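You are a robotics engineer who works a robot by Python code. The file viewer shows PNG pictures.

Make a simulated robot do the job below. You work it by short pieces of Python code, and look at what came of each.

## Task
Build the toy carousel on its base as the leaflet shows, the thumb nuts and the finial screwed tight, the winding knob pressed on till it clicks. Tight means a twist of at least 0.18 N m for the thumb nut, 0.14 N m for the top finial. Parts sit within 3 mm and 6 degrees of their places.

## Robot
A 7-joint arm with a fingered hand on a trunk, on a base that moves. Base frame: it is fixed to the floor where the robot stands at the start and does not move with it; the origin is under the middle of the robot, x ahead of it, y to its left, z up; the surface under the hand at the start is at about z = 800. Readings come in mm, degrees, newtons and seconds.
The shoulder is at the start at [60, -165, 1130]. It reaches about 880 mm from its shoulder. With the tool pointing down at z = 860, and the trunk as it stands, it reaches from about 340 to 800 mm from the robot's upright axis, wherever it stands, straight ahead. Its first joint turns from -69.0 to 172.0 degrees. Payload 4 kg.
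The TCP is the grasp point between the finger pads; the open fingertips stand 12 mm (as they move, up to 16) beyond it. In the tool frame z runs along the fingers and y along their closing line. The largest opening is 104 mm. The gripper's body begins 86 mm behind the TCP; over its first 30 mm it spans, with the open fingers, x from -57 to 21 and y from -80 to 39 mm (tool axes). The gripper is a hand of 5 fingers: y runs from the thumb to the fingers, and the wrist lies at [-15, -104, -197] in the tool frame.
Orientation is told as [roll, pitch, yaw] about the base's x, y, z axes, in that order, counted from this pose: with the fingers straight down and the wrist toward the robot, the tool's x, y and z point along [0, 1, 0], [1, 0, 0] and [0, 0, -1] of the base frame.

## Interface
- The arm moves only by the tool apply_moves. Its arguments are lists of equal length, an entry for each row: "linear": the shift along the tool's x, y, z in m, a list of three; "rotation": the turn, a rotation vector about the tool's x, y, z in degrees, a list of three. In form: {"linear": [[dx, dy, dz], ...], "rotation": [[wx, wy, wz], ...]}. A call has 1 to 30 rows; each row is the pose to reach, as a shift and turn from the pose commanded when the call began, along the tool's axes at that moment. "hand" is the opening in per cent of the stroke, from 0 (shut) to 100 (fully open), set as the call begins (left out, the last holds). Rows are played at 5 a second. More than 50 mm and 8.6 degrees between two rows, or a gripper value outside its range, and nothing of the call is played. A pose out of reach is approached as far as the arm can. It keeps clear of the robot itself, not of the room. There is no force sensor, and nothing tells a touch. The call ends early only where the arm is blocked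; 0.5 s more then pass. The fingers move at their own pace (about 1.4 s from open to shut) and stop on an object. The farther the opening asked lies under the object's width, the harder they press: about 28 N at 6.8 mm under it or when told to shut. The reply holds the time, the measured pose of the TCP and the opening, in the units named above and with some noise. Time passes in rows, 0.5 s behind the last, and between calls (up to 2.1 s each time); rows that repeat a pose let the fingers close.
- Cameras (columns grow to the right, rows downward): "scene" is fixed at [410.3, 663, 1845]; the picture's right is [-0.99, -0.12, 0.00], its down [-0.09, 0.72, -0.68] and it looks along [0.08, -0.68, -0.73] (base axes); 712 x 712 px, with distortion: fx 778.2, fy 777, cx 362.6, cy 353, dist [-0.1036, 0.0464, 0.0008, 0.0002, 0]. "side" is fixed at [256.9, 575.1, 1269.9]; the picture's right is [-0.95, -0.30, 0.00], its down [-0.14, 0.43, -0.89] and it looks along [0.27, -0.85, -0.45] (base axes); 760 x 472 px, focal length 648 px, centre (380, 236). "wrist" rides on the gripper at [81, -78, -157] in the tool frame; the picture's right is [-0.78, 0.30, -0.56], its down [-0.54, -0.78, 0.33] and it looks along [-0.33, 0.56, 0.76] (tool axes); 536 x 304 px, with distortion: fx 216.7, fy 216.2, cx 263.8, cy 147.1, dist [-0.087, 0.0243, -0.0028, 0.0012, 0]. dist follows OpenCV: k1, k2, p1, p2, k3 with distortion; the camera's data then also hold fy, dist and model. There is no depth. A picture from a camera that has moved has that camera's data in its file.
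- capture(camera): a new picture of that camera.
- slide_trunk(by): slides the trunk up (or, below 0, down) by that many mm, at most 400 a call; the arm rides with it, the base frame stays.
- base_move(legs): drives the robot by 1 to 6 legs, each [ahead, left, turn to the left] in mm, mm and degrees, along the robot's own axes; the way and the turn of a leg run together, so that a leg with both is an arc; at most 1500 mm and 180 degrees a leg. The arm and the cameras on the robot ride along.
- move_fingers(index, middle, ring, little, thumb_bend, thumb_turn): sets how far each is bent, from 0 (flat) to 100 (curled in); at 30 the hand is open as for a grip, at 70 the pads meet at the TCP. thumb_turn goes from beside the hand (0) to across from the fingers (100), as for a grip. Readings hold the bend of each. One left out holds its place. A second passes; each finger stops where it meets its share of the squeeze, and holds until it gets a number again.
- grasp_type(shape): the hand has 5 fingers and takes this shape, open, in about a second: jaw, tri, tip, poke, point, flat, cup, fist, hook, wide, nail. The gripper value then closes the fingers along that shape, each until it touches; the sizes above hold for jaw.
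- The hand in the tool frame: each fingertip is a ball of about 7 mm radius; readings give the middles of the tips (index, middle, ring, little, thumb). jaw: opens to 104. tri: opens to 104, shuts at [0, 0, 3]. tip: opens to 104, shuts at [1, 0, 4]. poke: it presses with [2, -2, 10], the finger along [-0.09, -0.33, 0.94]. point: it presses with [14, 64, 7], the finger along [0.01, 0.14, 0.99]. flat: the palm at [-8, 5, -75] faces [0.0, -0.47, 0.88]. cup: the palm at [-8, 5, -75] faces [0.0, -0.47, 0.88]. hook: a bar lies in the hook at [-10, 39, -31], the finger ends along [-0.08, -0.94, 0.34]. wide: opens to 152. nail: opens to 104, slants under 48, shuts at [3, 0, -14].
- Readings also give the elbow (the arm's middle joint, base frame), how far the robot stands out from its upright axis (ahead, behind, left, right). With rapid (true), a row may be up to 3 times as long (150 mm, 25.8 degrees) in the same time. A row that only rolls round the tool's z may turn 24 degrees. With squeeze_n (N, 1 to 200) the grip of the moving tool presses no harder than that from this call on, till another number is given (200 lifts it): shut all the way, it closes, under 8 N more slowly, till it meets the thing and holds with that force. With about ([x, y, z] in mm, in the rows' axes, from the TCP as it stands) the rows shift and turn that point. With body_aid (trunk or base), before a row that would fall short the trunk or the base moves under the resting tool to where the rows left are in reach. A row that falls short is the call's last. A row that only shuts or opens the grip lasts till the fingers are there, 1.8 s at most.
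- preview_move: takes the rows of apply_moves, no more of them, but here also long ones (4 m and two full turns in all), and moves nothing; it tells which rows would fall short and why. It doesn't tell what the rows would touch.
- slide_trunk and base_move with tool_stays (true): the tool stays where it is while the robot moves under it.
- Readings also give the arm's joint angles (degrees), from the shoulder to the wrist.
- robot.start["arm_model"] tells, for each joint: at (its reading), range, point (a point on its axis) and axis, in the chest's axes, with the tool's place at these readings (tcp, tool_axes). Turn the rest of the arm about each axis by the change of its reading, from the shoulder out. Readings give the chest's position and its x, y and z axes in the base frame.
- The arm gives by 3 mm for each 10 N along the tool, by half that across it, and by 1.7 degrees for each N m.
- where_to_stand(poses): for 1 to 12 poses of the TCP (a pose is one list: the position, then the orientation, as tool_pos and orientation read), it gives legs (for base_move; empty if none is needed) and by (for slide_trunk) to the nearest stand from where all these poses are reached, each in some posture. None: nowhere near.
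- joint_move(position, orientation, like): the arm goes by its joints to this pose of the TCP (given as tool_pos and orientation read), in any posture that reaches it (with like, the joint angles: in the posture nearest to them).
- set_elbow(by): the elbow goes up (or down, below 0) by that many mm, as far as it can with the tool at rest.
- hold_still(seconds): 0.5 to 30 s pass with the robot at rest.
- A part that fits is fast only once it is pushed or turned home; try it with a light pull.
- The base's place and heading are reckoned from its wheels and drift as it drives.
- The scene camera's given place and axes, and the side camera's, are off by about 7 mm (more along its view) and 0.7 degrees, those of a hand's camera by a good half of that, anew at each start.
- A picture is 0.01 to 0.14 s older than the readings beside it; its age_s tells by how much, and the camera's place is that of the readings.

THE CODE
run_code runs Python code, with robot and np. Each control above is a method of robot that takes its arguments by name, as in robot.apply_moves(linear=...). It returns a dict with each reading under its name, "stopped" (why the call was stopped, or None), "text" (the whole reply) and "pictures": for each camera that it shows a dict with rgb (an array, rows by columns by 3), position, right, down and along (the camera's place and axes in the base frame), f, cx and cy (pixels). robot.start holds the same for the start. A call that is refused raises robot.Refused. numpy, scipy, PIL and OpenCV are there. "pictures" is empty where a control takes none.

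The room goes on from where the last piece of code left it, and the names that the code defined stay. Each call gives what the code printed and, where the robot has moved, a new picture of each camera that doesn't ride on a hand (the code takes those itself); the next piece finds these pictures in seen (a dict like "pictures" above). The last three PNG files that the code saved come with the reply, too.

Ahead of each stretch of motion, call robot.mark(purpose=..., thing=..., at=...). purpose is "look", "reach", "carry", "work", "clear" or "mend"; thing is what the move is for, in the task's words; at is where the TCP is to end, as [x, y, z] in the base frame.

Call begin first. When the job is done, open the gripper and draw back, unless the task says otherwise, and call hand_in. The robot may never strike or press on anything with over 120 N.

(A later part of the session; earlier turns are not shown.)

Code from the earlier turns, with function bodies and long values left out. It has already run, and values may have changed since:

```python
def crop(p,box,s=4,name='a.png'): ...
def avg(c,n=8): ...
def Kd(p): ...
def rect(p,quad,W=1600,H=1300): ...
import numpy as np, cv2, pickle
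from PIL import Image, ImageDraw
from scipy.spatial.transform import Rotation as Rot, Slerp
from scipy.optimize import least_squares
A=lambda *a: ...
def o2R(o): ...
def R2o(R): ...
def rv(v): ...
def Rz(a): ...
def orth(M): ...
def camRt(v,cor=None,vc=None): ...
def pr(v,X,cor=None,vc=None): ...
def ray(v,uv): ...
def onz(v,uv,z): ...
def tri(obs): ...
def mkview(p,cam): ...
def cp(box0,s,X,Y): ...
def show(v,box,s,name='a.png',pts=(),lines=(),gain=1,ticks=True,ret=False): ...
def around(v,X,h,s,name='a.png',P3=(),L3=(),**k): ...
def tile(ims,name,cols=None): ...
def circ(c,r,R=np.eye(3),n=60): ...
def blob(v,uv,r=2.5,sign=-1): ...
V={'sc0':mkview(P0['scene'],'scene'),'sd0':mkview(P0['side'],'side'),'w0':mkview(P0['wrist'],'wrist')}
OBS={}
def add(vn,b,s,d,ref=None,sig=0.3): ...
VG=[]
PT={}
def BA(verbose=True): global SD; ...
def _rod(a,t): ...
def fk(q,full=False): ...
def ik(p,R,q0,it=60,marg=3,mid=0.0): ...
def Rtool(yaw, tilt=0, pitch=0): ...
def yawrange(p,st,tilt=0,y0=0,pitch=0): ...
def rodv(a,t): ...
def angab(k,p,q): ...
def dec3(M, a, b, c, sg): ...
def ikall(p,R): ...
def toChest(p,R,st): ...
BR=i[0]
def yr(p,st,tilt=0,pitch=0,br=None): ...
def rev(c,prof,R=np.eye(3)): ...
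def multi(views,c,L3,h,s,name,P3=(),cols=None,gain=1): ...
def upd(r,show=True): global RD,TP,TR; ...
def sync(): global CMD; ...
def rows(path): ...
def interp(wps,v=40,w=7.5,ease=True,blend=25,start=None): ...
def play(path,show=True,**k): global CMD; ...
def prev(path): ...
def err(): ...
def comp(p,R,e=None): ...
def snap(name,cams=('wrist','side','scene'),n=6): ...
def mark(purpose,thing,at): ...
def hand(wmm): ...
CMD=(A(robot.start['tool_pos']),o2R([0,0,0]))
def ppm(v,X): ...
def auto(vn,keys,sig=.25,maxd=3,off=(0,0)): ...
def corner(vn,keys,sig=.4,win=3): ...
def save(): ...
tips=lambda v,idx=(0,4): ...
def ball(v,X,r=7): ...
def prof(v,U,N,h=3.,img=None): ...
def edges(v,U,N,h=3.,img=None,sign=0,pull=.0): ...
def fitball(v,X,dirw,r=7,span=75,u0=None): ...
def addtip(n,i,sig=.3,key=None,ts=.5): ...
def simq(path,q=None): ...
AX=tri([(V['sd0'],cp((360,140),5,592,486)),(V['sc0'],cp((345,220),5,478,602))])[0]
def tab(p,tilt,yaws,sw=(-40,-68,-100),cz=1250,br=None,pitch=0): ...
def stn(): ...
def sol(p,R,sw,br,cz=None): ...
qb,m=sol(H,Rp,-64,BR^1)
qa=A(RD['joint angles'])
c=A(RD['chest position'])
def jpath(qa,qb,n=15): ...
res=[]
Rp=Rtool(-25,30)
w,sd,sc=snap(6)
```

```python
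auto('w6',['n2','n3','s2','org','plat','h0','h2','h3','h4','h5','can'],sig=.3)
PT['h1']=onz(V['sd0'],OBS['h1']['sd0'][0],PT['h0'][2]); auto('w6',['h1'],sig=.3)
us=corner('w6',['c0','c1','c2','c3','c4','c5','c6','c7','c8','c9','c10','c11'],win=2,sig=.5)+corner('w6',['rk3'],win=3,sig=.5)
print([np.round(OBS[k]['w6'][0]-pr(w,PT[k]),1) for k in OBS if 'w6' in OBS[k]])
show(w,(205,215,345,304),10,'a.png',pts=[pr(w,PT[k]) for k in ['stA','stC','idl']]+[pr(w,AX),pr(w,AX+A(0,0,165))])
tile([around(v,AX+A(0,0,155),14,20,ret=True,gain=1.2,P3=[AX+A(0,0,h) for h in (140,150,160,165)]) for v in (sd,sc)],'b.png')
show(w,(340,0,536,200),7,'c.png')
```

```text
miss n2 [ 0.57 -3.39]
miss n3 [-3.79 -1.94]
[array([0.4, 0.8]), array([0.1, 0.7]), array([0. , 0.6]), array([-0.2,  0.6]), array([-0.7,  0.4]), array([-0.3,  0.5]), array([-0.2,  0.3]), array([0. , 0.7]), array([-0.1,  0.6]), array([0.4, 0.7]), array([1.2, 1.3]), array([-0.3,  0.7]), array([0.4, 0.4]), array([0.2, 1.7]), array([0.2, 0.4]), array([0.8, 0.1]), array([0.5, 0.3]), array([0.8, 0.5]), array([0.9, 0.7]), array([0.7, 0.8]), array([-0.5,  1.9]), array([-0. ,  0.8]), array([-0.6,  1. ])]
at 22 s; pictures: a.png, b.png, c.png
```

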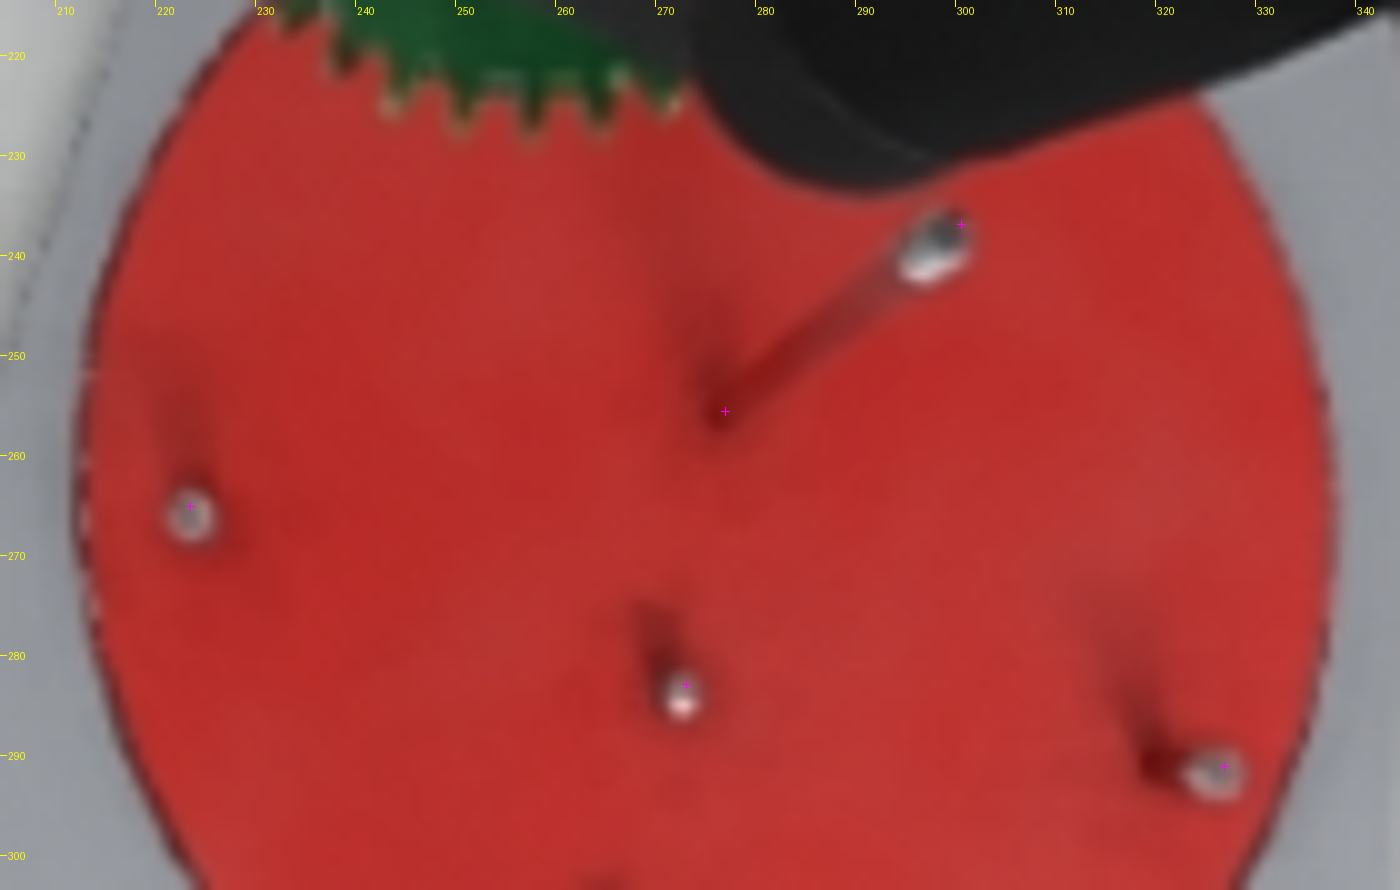

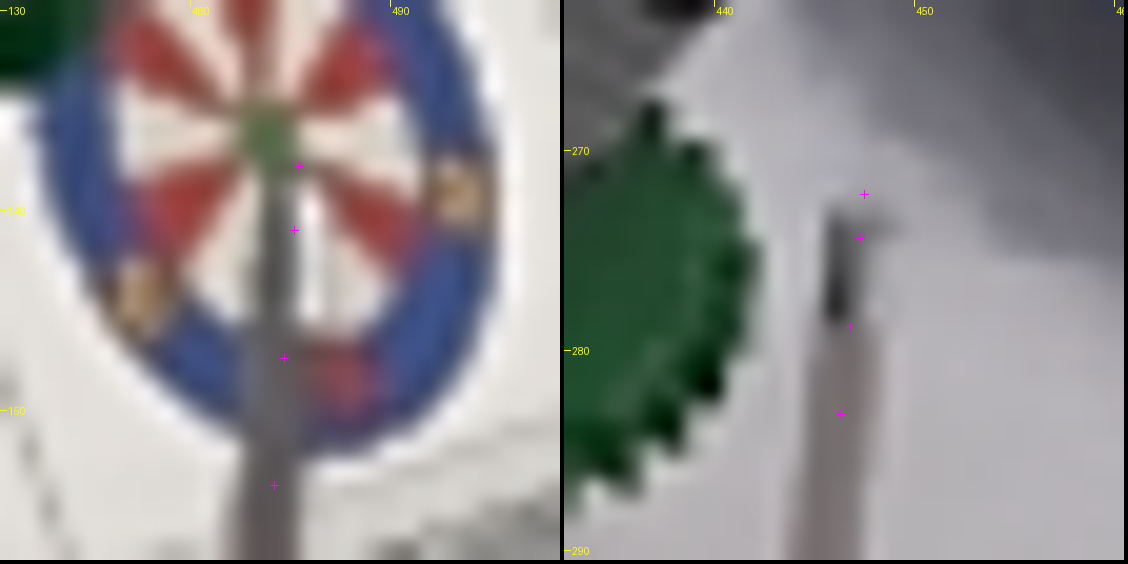

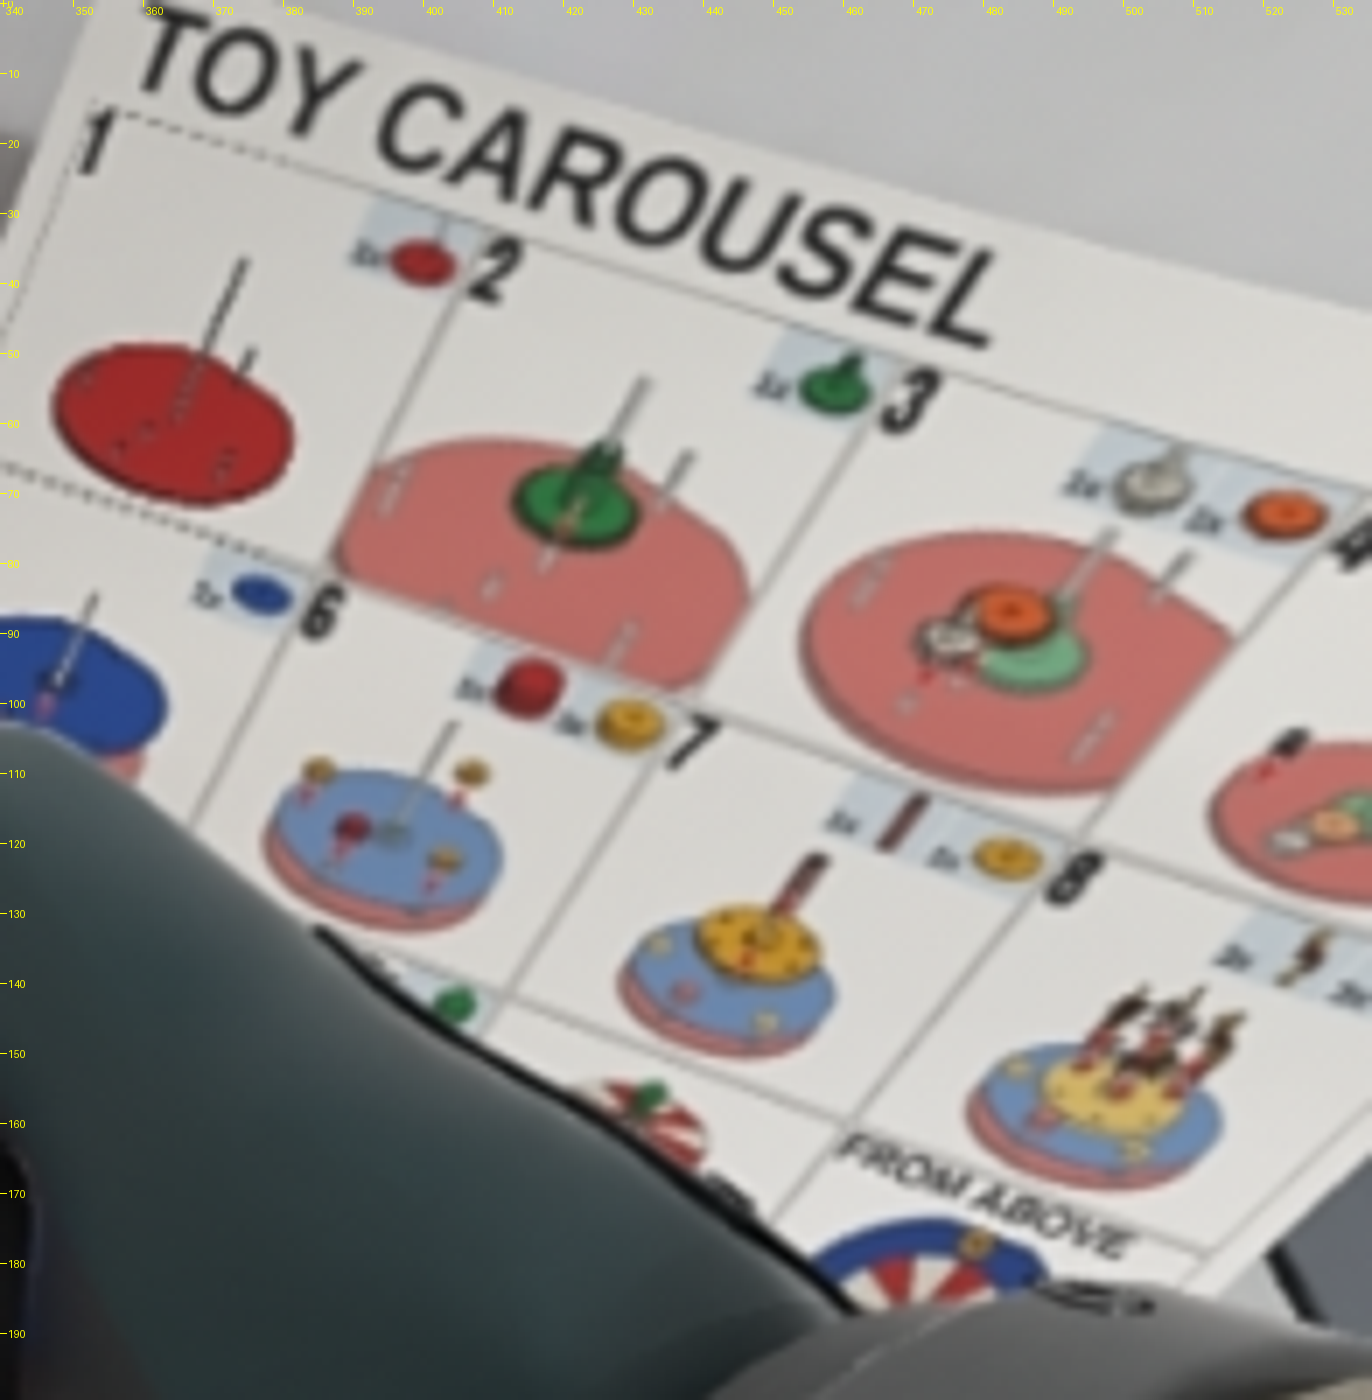

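```python
def ob(k,n,u,s=.3): OBS.setdefault(k,{})[n]=(A(u),s)
ob('stA','w6',(223.2,265.8)); ob('idl','w6',(272.3,283.7)); ob('stC','w6',(326.3,291.3)); ob('tip','w6',(299.0,237.3)); ob('tip','sc6',(446.9,273.6),.4); ob('tip','sd6',(484.7,138.5),.7)
ob('axb','w6',(276.3,255.8),.5); ob('axb','sd0',cp((360,140),5,592,482),.5); ob('axb','sc0',cp((345,220),5,478,598),.5)
ob('stB','sc6',(398.2,313.2),.6)
VG.append(['tip','axb']); PT['@grn']=V['w4']['T'][1].T@(A(783.5,-17.4,846)-V['w4']['T'][0])
for n,r in [('w5',5),('w6',5),('sc5',3),('sc6',3),('sd5',3)]:
    v=V[n]; u=pr(v,v['T'][0]+v['T'][1]@PT['@grn']); u2=blob(v,u,r); print(n,u2-u)
    if n!='sd5': ob('@grn',n,u2,.25)
auto('w5',['n2','n3','s2','s1','org'],maxd=2)
BA()
for k in ['tip','axb','stA','stB','stC','idl','pin','@grn']: print(k,PT[k],SD[k])
print(V['w6']['vc'],V['sc6']['vq'])
```

```text
w5 [-3.68 -0.61]
w6 [-0.46  1.97]
sc5 [0.28 2.42]
sc6 [0.55 0.7 ]
sd5 [2.07 1.99]
miss n2 [-3.1  -9.36]
miss s2 [-3.81  0.62]
rms px 0.3056510493640979 n 424 chi 0.7015458845629924
scene [-0.22 -0.08 -0.14  3.47 -3.65  7.6 ] +- [0.09 0.08 0.06 1.81 1.93 1.34]
side [ 0.06 -0.25 -0.18  1.24 -3.55 -7.13] +- [0.08 0.08 0.07 1.26 1.3  0.94]
wrist [-0.06 -0.2   0.17  0.24  1.51 -0.21] +- [0.08 0.08 0.08 0.43 0.43 0.61]
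outl [('H3', 'sc0', np.float64(1.88)), ('rk1', 'sc0', np.float64(-1.7)), ('org', 'w5', np.float64(0.97)), ('@grn', 'w5', np.float64(3.08)), ('@grn', 'w5', np.float64(2.46))]
tip [ 390.12 -350.61  972.1 ] [0.56 0.65 1.09]
axb [ 390.12 -350.6   811.04] [0.56 0.66 1.11]
stA [ 382.85 -265.09  842.8 ] [0.61 0.66 0.97]
stB [ 470.64 -377.31  842.8 ] [1.   1.75 0.99]
stC [ 329.59 -409.68  842.8 ] [0.68 0.86 0.98]
idl [ 350.57 -335.48  825.09] [0.65 0.78 1.24]
pin [ 314.51 -321.49  823.32] [0.91 3.39 2.51]
@grn [ 5.72 -1.92 -6.93] [0.51 0.49 0.66]
[ 0.03 -0.06  0.04 -0.1  -0.09  0.  ] [ 0.   -0.    0.   -0.1  -0.09  0.11]
at 22 s; pictures: none, as the robot has not moved
```

```python
OBS['@grn'].pop('w5'); OBS['@grn'].pop('sc5'); BA()
lib7=r'''
from scipy.spatial import ConvexHull
def axR(a,b): return rv(A(a,b,0))
def sil(v,c,R,fr,n=72,rings=()):
    # fr: frusta (r0,h0,r1,h1,use).  gives model points (local), image normals
    a=np.linspace(0,2*np.pi,n,endpoint=False); cs=np.c_[np.cos(a),np.sin(a)]; hulls=[]; L=[];N=[];F=[]
    for j,f in enumerate(fr):
        r0,h0,r1,h1=f[:4]; loc=np.r_[np.c_[r0*cs,np.full(n,h0)],np.c_[r1*cs,np.full(n,h1)]]; u=pr(v,c+loc@R.T); H=ConvexHull(u); hulls.append(H)
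        if len(f)>4 and not f[4]: continue
        vs=H.vertices; pts=[]
        for i0,i1 in zip(vs,np.roll(vs,-1)):
            d=u[i1]-u[i0]; l=np.linalg.norm(d); k=max(1,int(l/1.0))
            if l<1e-6: continue
            for t in (np.arange(k)+.5)/k: L.append(loc[i0]*(1-t)+loc[i1]*t); N.append(A(d[1],-d[0])/l); F.append(j)
    L=A(L);N=A(N);F=np.array(F); U=pr(v,c+L@R.T); ok=np.ones(len(L),bool)
    for j,H in enumerate(hulls):
        ins=((U@H.equations[:,:2].T+H.equations[:,2]).max(1)<0.8)&(F!=j); ok&=~ins
    return L[ok],N[ok],F[ok]
def handmask(v,U,X,extra=1.5):
    # True where a finger capsule may cover the point X (world) seen at U
    if 'T' not in v: return np.zeros(len(U),bool)
    p,R=v['T']; t=camRt(v)[1]; m=np.zeros(len(U),bool); tp=v['tips']; segs=[]
    for i in range(4):
        if tp[i][2]>-30:
            a=tp[i]; b=a+A(0,17 if a[1]<20 else 8,-28); segs+=[(a,b,7.5),(b,A(a[0]+6,42,-62),9)]
    a=tp[4]; b=a+A(0,-11 if a[1]>-25 else -5,-15); c_=A(8,-48,-48); segs+=[(a,b,8),(b,c_,9.5),(c_,A(8,-42,-90),17)]
    segs+=[(A(-15,30,-62),A(-15,-100,-190),42),(A(-10,0,-45),A(-10,30,-35),12)]
    dX=np.linalg.norm(X-t,axis=1)
    for a,b,r in segs:
        for s in np.linspace(0,1,9):
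            Y=p+R@(a+(b-a)*s); k=ppm(v,Y); m|=(np.linalg.norm(U-pr(v,Y),axis=1)<r*k+extra)&(np.linalg.norm(Y-t)<dX+r+8)
    return m
def fitrev(views,c,R,fr,free='xyzab',pts=(),img=None,hs=(3,2,1.5,1.2),prior=None,grow=True,mask=True,minm=6,fs=.35,verbose=True,keep=None):
    c=A(c).copy(); idx=['xyzab'.index(k) for k in free]; c00=c.copy(); R00=R.copy(); g=0
    for h in hs:
        D=[]
        for v in views:
            L,N,F=sil(v,c,R,fr); X=c+L@R.T; U=pr(v,X); H,W=v['rgb'].shape[:2]
            ok=(U[:,0]>2)&(U[:,1]>2)&(U[:,0]<W-3)&(U[:,1]<H-3)
            if mask: ok&=~handmask(v,U,X)
            if keep: ok&=keep(v,L,U,N)
            if ok.sum()<3: continue
            L,N,U=L[ok],N[ok],U[ok]
            e,m=edges(v,U+g*N,N,h,None if img is None else img(v),0 if img is None else -1); k=m>minm
            D.append((v,L[k],N[k],(U+N*(e+g)[:,None])[k],np.minimum(m[k]/(3*minm),1)))
        def unp(x):
            y=np.zeros(5); y[idx]=x[:len(idx)]; return c+y[:3],axR(*y[3:])@R
        def res(x):
            cc,RR=unp(x); r=[w*(((pr(v,cc+L@RR.T)-Q)*N).sum(1)+(x[-1] if grow else 0)) for v,L,N,Q,w in D]
            r=np.concatenate(r) if r else np.zeros(0); r=np.sign(r)*np.sqrt(np.log1p((r/fs)**2))*.6
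            r2=[(pr(v,cc+RR@A(l))-u)/s for v,l,u,s in pts]+[x[-1:]/.3]
            if prior is not None: r2+=[(cc-c00)/prior[:3],np.degrees(Rot.from_matrix(RR@R00.T).as_rotvec()[:2])/prior[3:]]
            return np.concatenate([r]+r2)
        s=least_squares(res,np.r_[np.zeros(len(idx)),g],diff_step=None,x_scale=1.); c,R=unp(s.x); g=s.x[-1] if grow else 0
    try: sd_=np.sqrt(np.diag(np.linalg.inv(s.jac.T@s.jac)))
    except Exception: sd_=None
    if verbose: print('fit c',c,'axis deg',np.degrees(R[:2,2]),'grow',round(g,2),'sd',sd_,'n',[len(d[1]) for d in D],'med',[round(float(np.median(np.abs(((pr(v,c+L@R.T)-Q)*N).sum(1)+g))),2) for v,L,N,Q,w in D])
    global LASTD; LASTD=D
    return c,R
def viewfit(views,c,R,fr,h,name='a.png',s=460,cen=None,P3=(),gain=1.3,cols=None,dots=True):
    ims=[]
    for v in views:
        cc=c+R@A(0,0,np.mean([f[3] for f in fr])/1.5) if cen is None else cen; hh=int(h*ppm(v,cc))+1
        u=pr(v,cc); x0=int(round(u[0]-hh)); y0=int(round(u[1]-hh)); k=s/(2*hh)
        im=show(v,(x0,y0,x0+2*hh,y0+2*hh),k,pts=[pr(v,p) for p in P3],ret=True,gain=gain); Dr=ImageDraw.Draw(im)
        L,N,F=sil(v,c,R,[f[:4] for f in fr])
        for q in pr(v,c+L@R.T): x,y=(q[0]+.5-x0)*k,(q[1]+.5-y0)*k; Dr.ellipse([x-.8,y-.8,x+.8,y+.8],fill=(0,255,255))
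        if dots:
            for d in LASTD:
                if d[0] is v:
                    for q in d[3]: x,y=(q[0]+.5-x0)*k,(q[1]+.5-y0)*k; Dr.point([x,y,x+1,y,x,y+1,x+1,y+1],fill=(255,255,0))
        ims.append(im)
    if name is None: return ims
    tile(ims,name,cols)
def inhand(v,c,R):
    p,Rt=v['T']; return Rt.T@(c-p),Rt.T@R
def fromhand(h,T=None):
    p,Rt=T or (TP,TR); return p+Rt@h[0],Rt@h[1]
def VS(n): return [V[k+str(n)] for k in ('sd','sc','w')]
'''
open('lib7.py','w').write(lib7); exec(lib7)
GRN=[(29.3,0,29.3,5),(9.3,5,9.3,29),(8,29,8,38)]
def green(v):
    a=v['rgb'].astype(float); return 200*(a[...,1]-np.maximum(a[...,0],a[...,2]))/(a.sum(2)+30)
ims=[]
for n in (4,5,6):
    vs=VS(n); top=vs[2]['T'][0]+vs[2]['T'][1]@PT['@grn']; pts=[]
    for v,r in zip(vs,(3,3,5)):
        if v['cam']!='side': pts.append((v,(0,0,38),blob(v,blob(v,pr(v,top),r+1),r),.15))
    c,R=fitrev(vs,top-A(0,0,38),np.eye(3),GRN,pts=pts,hs=(3,3,2,1.5),fs=.7)
    h=inhand(vs[0],c,R); print('  hand',h[0],np.degrees(h[1][:,2]),vs[0]['tips'][[0,4]].ravel())
    ims+=viewfit(vs,c,R,GRN,42,None,P3=[c+R@A(0,0,38)])
tile(ims,'a.png',3)
```

```text
rms px 0.23737593862660192 n 420 chi 0.25814510662417606
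scene [-0.12 -0.04 -0.16  2.98 -1.58  5.93] +- [0.1  0.09 0.06 1.99 2.13 1.51]
side [ 0.11 -0.22 -0.21  1.14 -2.89 -8.24] +- [0.09 0.08 0.07 1.28 1.33 1.05]
wrist [-0.08 -0.19  0.16  0.24  1.39 -0.83] +- [0.08 0.08 0.08 0.43 0.43 0.65]
outl [('H3', 'sc0', np.float64(1.83)), ('rk1', 'sc0', np.float64(-1.74)), ('org', 'w5', np.float64(0.96))]
fit c [784.46 -15.15 809.07] axis deg [-0.87 -2.51] grow -0.54 sd [0.28 0.23 0.28 0.39 0.44 0.12] n [96, 73, 82] med [0.83, 1.46, 0.56]
  hand [-9.41 -0.63 23.57] [ 26.26  -0.67 -50.92] [  2.1  11.2   4.4  -1.2 -16.4   1.7]
fit c [ 683.87  -21.79 1041.32] axis deg [ 2.07 -0.85] grow 0.5 sd [0.22 0.22 0.2  0.36 0.35 0.12] n [124, 80, 79] med [0.91, 0.63, 0.64]
  hand [-9.78 -2.88 26.74] [ 27.72   2.37 -50.09] [  2.1  11.2   4.4   0.5 -15.9   2. ]
fit c [ 429.17 -310.25  994.21] axis deg [ 2.88 -2.93] grow 0.55 sd [0.25 0.24 0.2  0.38 0.41 0.11] n [100, 83, 76] med [0.5, 0.66, 0.72]
  hand [-11.79  -4.93  25.52] [ 27.15   3.65 -50.32] [  0.7  11.1   4.1   0.5 -15.7   1.7]
at 22 s; pictures: a.png
```

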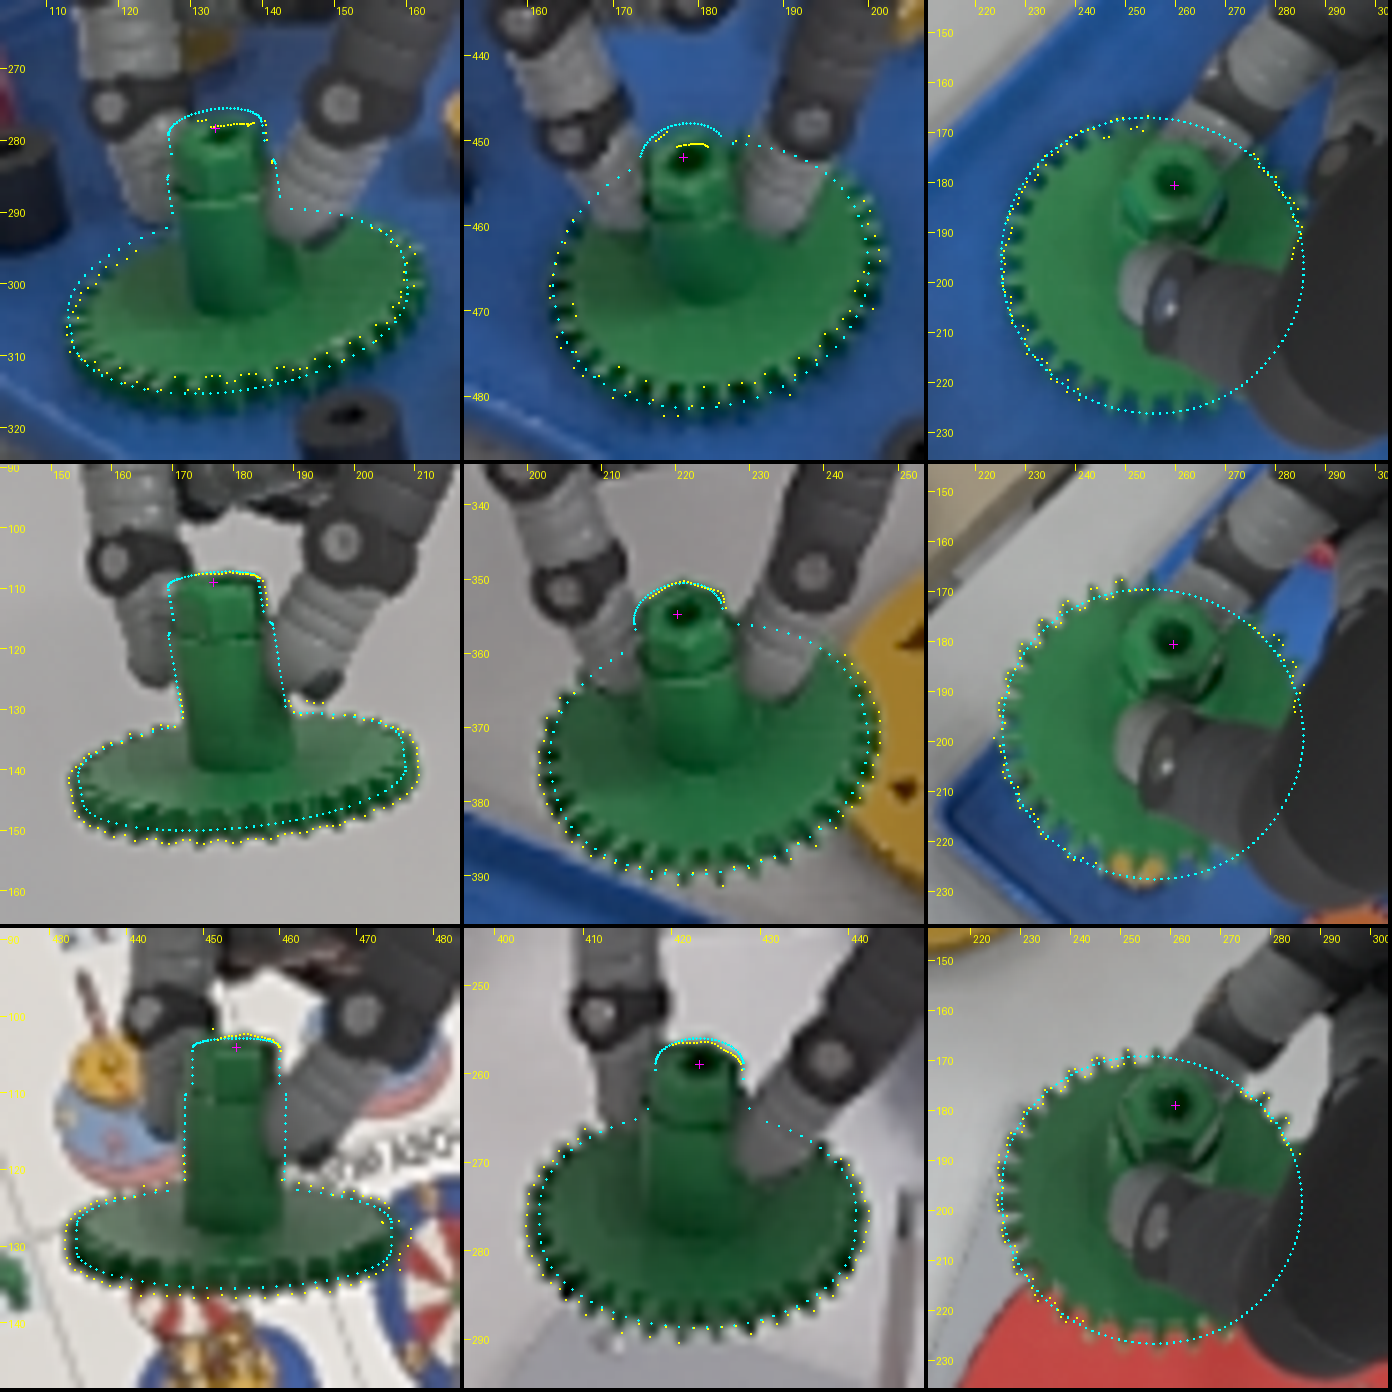

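```python
lib8=r'''
def fitrev(views,c,R,fr,free='xyzab',pts=(),img=None,hs=(3,2,1.5,1.2),prior=None,grow=.3,mask=True,minm=6,fs=.35,verbose=True,keep=None,shape=None,ssig=1.):
    # fr may be a function of shape parameters
    c=A(c).copy(); idx=['xyzab'.index(k) for k in free]; c00=c.copy(); R00=R.copy(); nv=len(views); g=np.zeros(nv); ni=len(idx)
    sp=np.zeros(0) if shape is None else A(shape).copy(); sp0=sp.copy(); FR=(lambda s:fr) if shape is None else fr
    def locs(L,F,f0,f1):
        a=A([f[:4] for f in f0])[F]; b=A([f[:4] for f in f1])[F]; t=(L[:,2]-a[:,1])/(a[:,3]-a[:,1])
        k=(b[:,0]+(b[:,2]-b[:,0])*t)/np.maximum(a[:,0]+(a[:,2]-a[:,0])*t,1e-6); return np.c_[L[:,:2]*k[:,None],b[:,1]+(b[:,3]-b[:,1])*t]
    for h in hs:
        D=[]; f0=FR(sp)
        for j,v in enumerate(views):
            L,N,F=sil(v,c,R,f0); X=c+L@R.T; U=pr(v,X); H,W=v['rgb'].shape[:2]
            ok=(U[:,0]>2)&(U[:,1]>2)&(U[:,0]<W-3)&(U[:,1]<H-3)
            if mask is True or (mask and v['cam'] in mask): ok&=~handmask(v,U,X)
            if keep: ok&=keep(v,L,U,N)
            if ok.sum()<3: continue
            L,N,U,F=L[ok],N[ok],U[ok],F[ok]
            e,m=edges(v,U+g[j]*N,N,h,None if img is None else img(v),0 if img is None else -1); k=m>minm
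            D.append((v,L[k],N[k],(U+N*(e+g[j])[:,None])[k],np.minimum(m[k]/(3*minm),1),F[k],j))
        def unp(x):
            y=np.zeros(5); y[idx]=x[:ni]; return c+y[:3],axR(*y[3:])@R
        def raw(x):
            cc,RR=unp(x); f1=FR(x[ni+nv:])
            return [(((pr(v,cc+(L if shape is None else locs(L,F,f0,f1))@RR.T)-Q)*N).sum(1)+x[ni+j]) for v,L,N,Q,w,F,j in D]
        def res(x):
            cc,RR=unp(x); r=[d[4]*e for d,e in zip(D,raw(x))]
            r=np.concatenate(r) if r else np.zeros(0); r=np.sign(r)*np.sqrt(np.log1p((r/fs)**2))*.6
            r2=[(pr(v,cc+RR@A(l(x[ni+nv:]) if callable(l) else l))-u)/s for v,l,u,s in pts]+[x[ni:ni+nv]/max(grow,1e-3),(x[ni+nv:]-sp0)/ssig]
            if prior is not None: r2+=[(cc-c00)/A(prior)[:3],np.degrees(Rot.from_matrix(RR@R00.T).as_rotvec()[:2])/A(prior)[3:]]
            return np.concatenate([r]+r2)
        s=least_squares(res,np.r_[np.zeros(ni),g,sp]); med=[round(float(np.median(np.abs(e))),2) for e in raw(s.x) if len(e)]; c,R=unp(s.x); g=s.x[ni:ni+nv]; sp=s.x[ni+nv:]
    try: sd_=np.sqrt(np.diag(np.linalg.inv(s.jac.T@s.jac)))[:ni]
    except Exception: sd_=None
    if verbose: print('fit c',c,'axis',np.degrees(R[:2,2]),'g',g,'sd',sd_,'n',[len(d[1]) for d in D],'med',med,'' if shape is None else 'shape %s'%sp)
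    global LASTD,LASTS; LASTD=D; LASTS=sp
    return c,R
'''
open('lib8.py','w').write(lib8); exec(lib8)
GRNf=lambda s:[(s[0],0,s[0],s[1]),(9.2,s[1],9.2,s[2]-9),(8,s[2]-9,8,s[2])]
ims=[]
for n in (5,6):
    vs=VS(n); top=vs[2]['T'][0]+vs[2]['T'][1]@PT['@grn']; pts=[]
    for v,r,u in zip(vs,(3,2.8,5),(None,{5:(221,354),6:(422.7,258.5)}[n],(259.7,179.5))):
        if u is not None: pts.append((v,lambda s:(0,0,s[2]),blob(v,u,r),.12)); print(pts[-1][2])
    c,R=fitrev(vs,top-A(0,0,39),np.eye(3),GRNf,pts=pts,hs=(3,3,2,1.5),fs=.6,shape=[31,5.5,39],grow=1,mask=('wrist',),img=green,minm=4)
    h=inhand(vs[0],c,R); print('  hand',h[0],np.degrees(h[1][:,2]))
    ims+=viewfit(vs,c,R,GRNf(LASTS),42,None,P3=[c+R@A(0,0,LASTS[2])])
tile(ims,'a.png',3); print(PT['tip'],PT['axb'])
```

```text
[221.24 354.66]
[259.7  179.84]
fit c [ 683.94  -22.24 1040.14] axis [ 1.48 -0.11] g [-0.85 -0.88 -2.12] sd [0.18 0.23 0.26 0.35 0.29] n [179, 107, 86] med [0.36, 0.47, 0.72] shape [31.55  5.45 39.95]
  hand [-10.76  -2.82  27.54] [ 28.37   1.78 -49.75]
[423.35 258.64]
[260.92 178.98]
fit c [ 429.26 -311.21  993.96] axis [ 2.5  -1.38] g [-0.63 -0.98 -3.74] sd [0.2  0.26 0.31 0.41 0.35] n [137, 101, 74] med [0.24, 0.44, 0.4] shape [31.27  5.18 38.7 ]
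  hand [-12.63  -4.45  25.33] [ 28.27   2.64 -49.77]
[ 389.63 -350.66  972.86] [ 389.63 -350.65  811.73]
at 22 s; pictures: a.png
```

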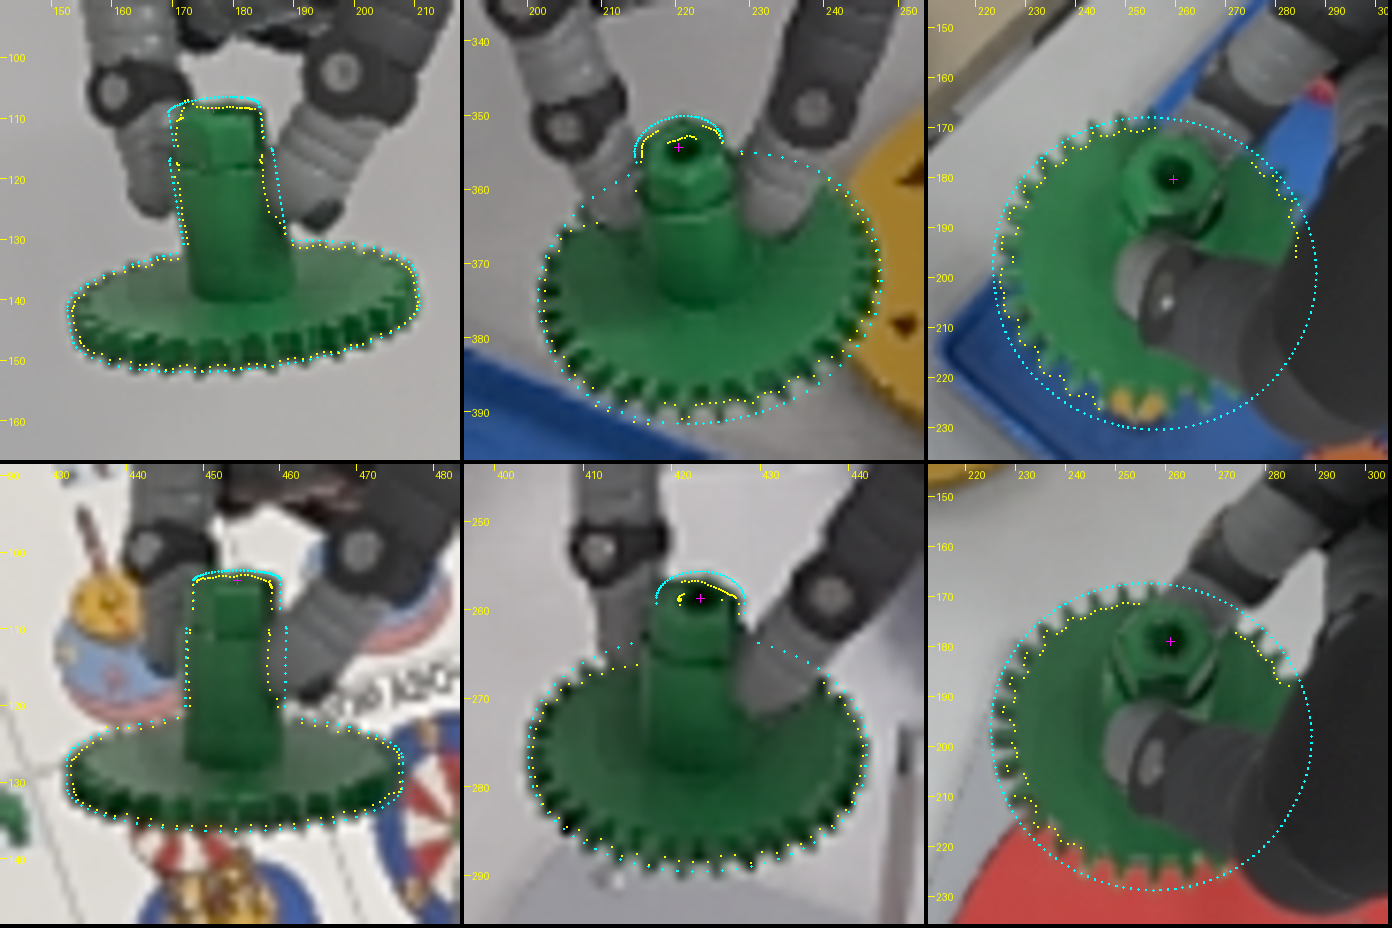

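```python
def level(h,R=None,dyaw=0):
    R=TR if R is None else R; a=R@h[1][:,2]; k=np.cross(a,A(0,0,1.)); s=np.linalg.norm(k)
    return Rz(dyaw)@(Rot.from_rotvec(k/s*np.arcsin(s)).as_matrix() if s>1e-9 else np.eye(3))@R
def tpose(h,c,R): return A(c)-R@h[0],R
hG=h; Rl=level(hG); AXY=A(PT['tip'][0],PT['tip'][1],0); ZT=PT['tip'][2]
play(interp([comp(*tpose(hG,AXY+A(0,0,ZT+12),Rl)),comp(*tpose(hG,AXY+A(0,0,ZT+5),Rl))],v=25))
vs=snap(7)[::-1]; vs=VS(7); c,R=fromhand(hG); print(c,np.degrees(R[:2,2]))
def fitG(vs,c,R):
    top=c+R@A(0,0,39); pts=[(v,(0,0,39),blob(v,blob(v,pr(v,top),r),r),.12) for v,r in zip(vs[1:],(2.8,5))]
    return fitrev(vs,c,R,GRNf([31.3,5.3,39]),pts=pts,hs=(3,2,1.5),fs=.6,grow=1,mask=('wrist',),img=green,minm=4)
c,R=fitG(vs,c,R)
ims=viewfit(vs,c,R,GRNf([31.3,5.3,39]),48,None,P3=[c,PT['tip'],PT['tip']-A(0,0,20)],cen=c)
ims+=multi(vs,c,[],48,460,None,gain=1.2); tile(ims,'a.png',3)
```

```text
t 23.3 pos [ 390.1 -354.4 1005.8] ori [ 29.8  -2.5 -24.8] err [ 0.23  2.19 -0.9 ] [-0.05  0.01  0.11] w 10.5 cz 1249.3 q [  46  134  -95  134 -137   -8 -100] 
[ 387.87 -351.58  977.38] [ 0.05 -0.24]
fit c [ 389.69 -351.42  976.83] axis [0.68 0.09] g [-0.78 -0.83 -3.09] sd [0.21 0.23 0.17 0.34 0.34] n [136, 101, 80] med [0.29, 0.51, 0.52]
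at 23 s; pictures: scene, side, a.png
```

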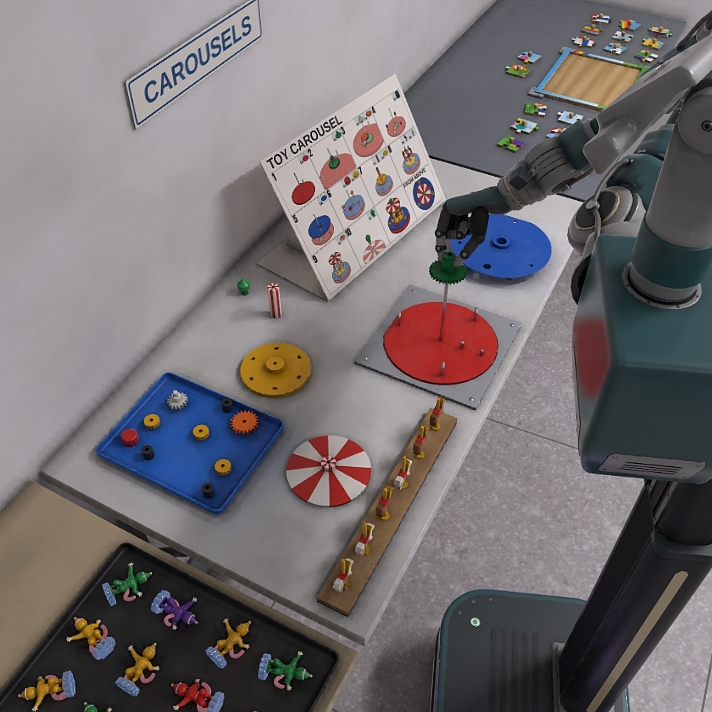

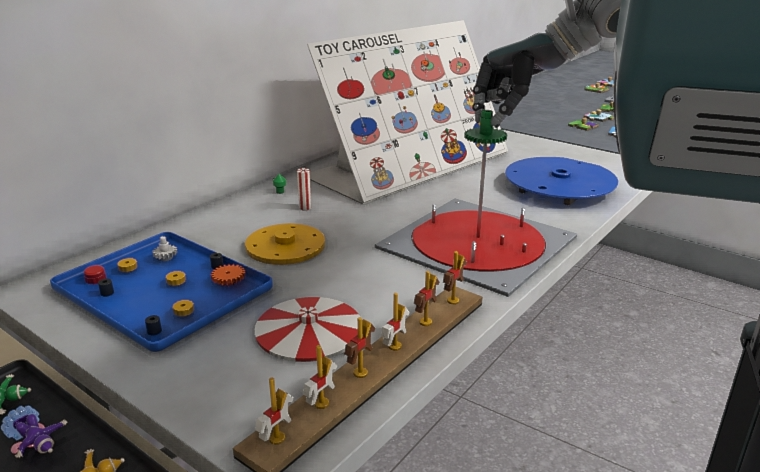

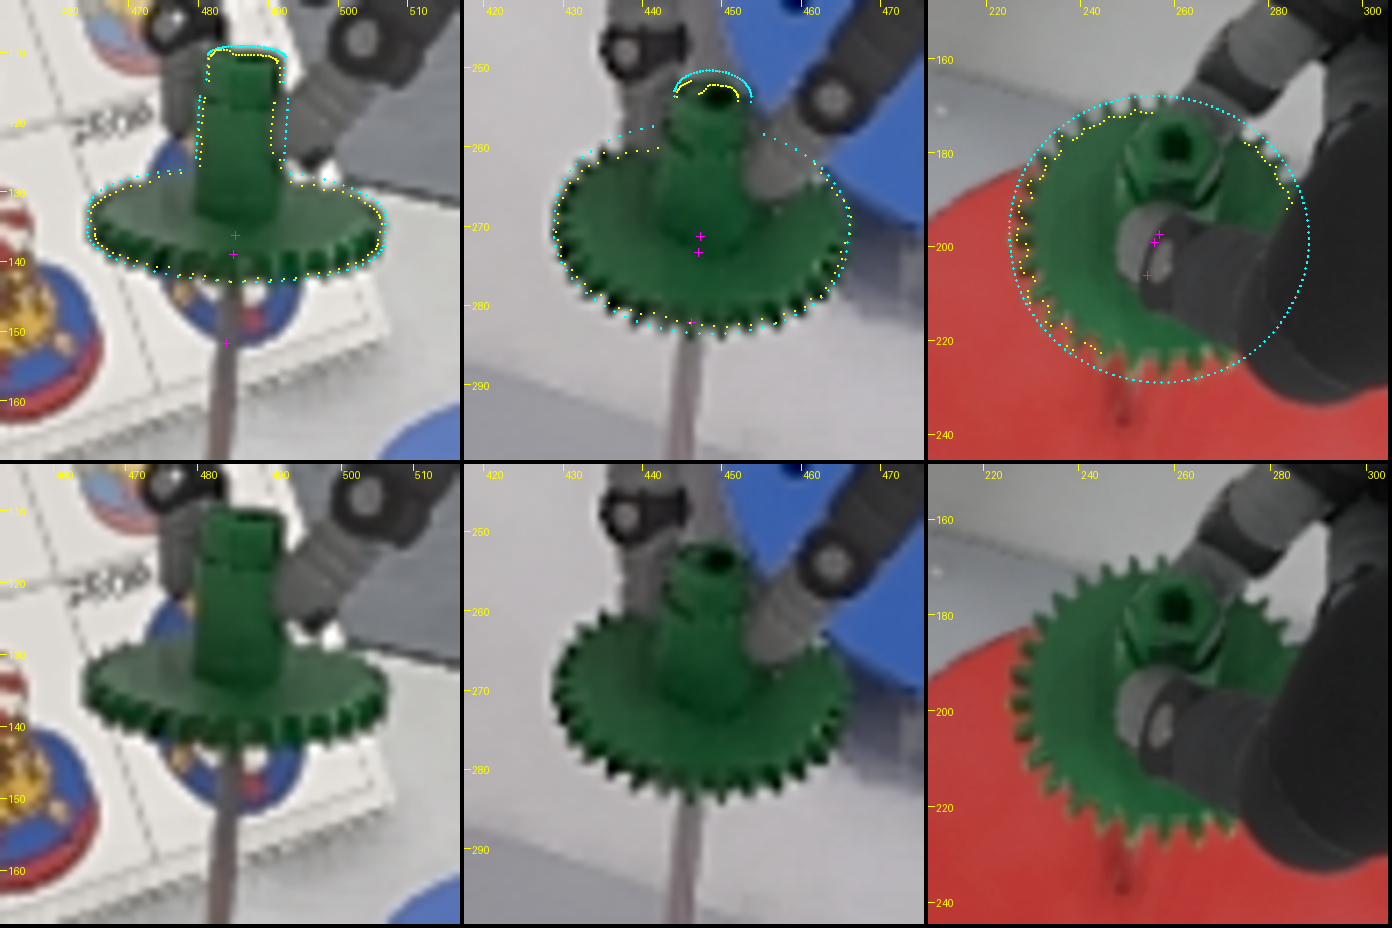

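```python
hG=inhand(vs[0],c,R)
def rel(d,R=None): return (CMD[0]+A(d),CMD[1] if R is None else R)
d=AXY-c; d[2]=0
play([rel(d+A(0,0,-z)) for z in (1,4,8,13,18,23,28)])
vs=VS(8) if snap(8) else 0; c,R=fromhand(hG); print(c,np.degrees(R[:2,2]))
c,R=fitG(vs,c,R)
ims=viewfit(vs,c,R,GRNf([31.3,5.3,39]),48,'a.png',P3=[c,PT['tip'],PT['tip']-A(0,0,60)],cen=c)
```

```text
t 25.5 pos [ 389.2 -353.   978.2] ori [ 29.8  -2.5 -24.8] err [-0.62  2.83 -0.5 ] [-0.05  0.01  0.11] w 10.5 cz 1249.3 q [  53  131 -102  132 -138   -5 -104] 
[ 388.79 -350.02  949.23] [0.68 0.09]
fit c [ 389.61 -349.5   948.71] axis [ 0.19 -0.64] g [-0.71 -0.94 -2.8 ] sd [0.22 0.23 0.17 0.35 0.35] n [130, 100, 82] med [0.25, 0.47, 0.87]
at 26 s; pictures: scene, side, a.png
```

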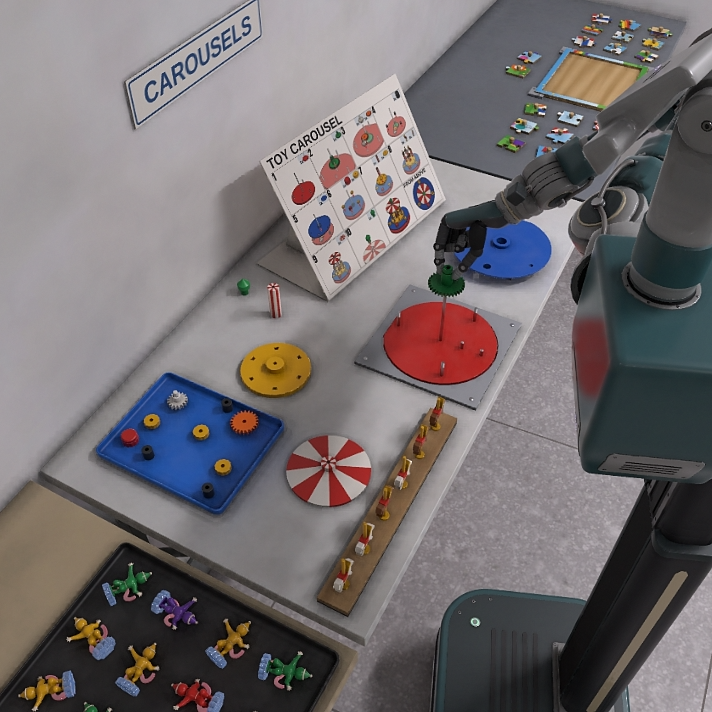

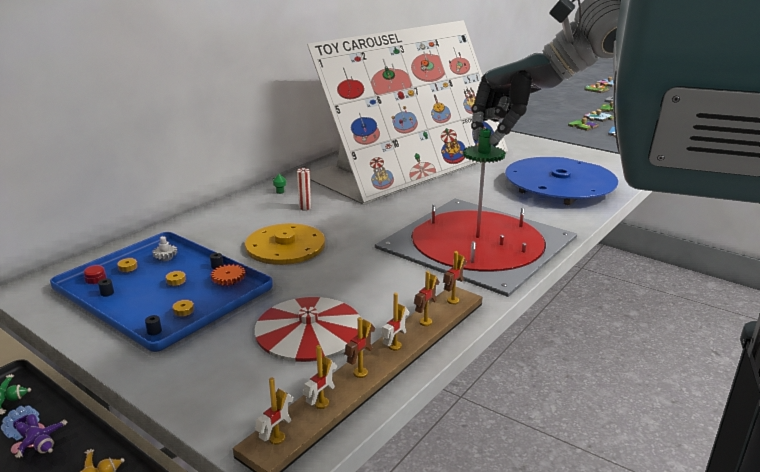

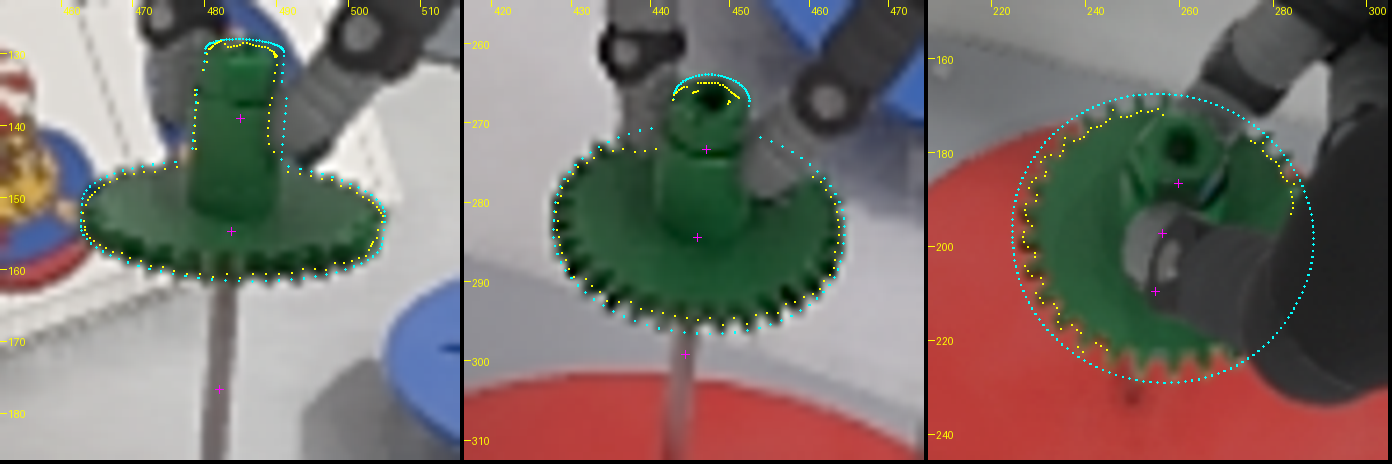

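```python
dz=c[2]-814
path=interp([rel((0,-0.4,-dz))],v=18); r=prev(path)
if 'every row' in r['text']:
    play(path); print(RD['elbow'])
    snap(9); vs=VS(9); c,R=fromhand(hG); print(c,np.degrees(R[:2,2]))
    c,R=fitG(vs,c,R)
    ims=viewfit(vs,c,R,GRNf([31.3,5.3,39]),48,'a.png',P3=[c,PT['axb']],cen=c)
    show(vs[2],(0,0,536,304),2.7,'b.png',pts=[pr(vs[2],PT[k]) for k in PT if k[0]!='@'])
```

```text
every row is in reach
fingertips at the last pose, as now bent (base frame): [[401.0, -356.0, 841.0], [370.0, -386.0, 889.0], [361.0, -401.0, 888.0], [355.0, -412.0, 886.0], [375.0, -347.0, 841.0]]
t 27.8 pos [ 390.1 -355.4  844.6] ori [ 29.8  -2.5 -24.8] err [0.28 0.83 0.61] [-0.05  0.01  0.11] w 10.4 cz 1249.5 q [  92  124 -142  118 -144    0 -116] 
[10.0, -414.7, 1229.4]
[ 389.69 -352.42  815.63] [0.68 0.09]
fit c [ 390.33 -353.25  808.53] axis [ 3.56 -4.34] g [-0.31 -1.31  1.76] sd [0.3  0.31 0.25 0.47 0.47] n [121, 102, 75] med [0.93, 0.89, 0.97]
at 28 s; pictures: scene, side, a.png, b.png
```

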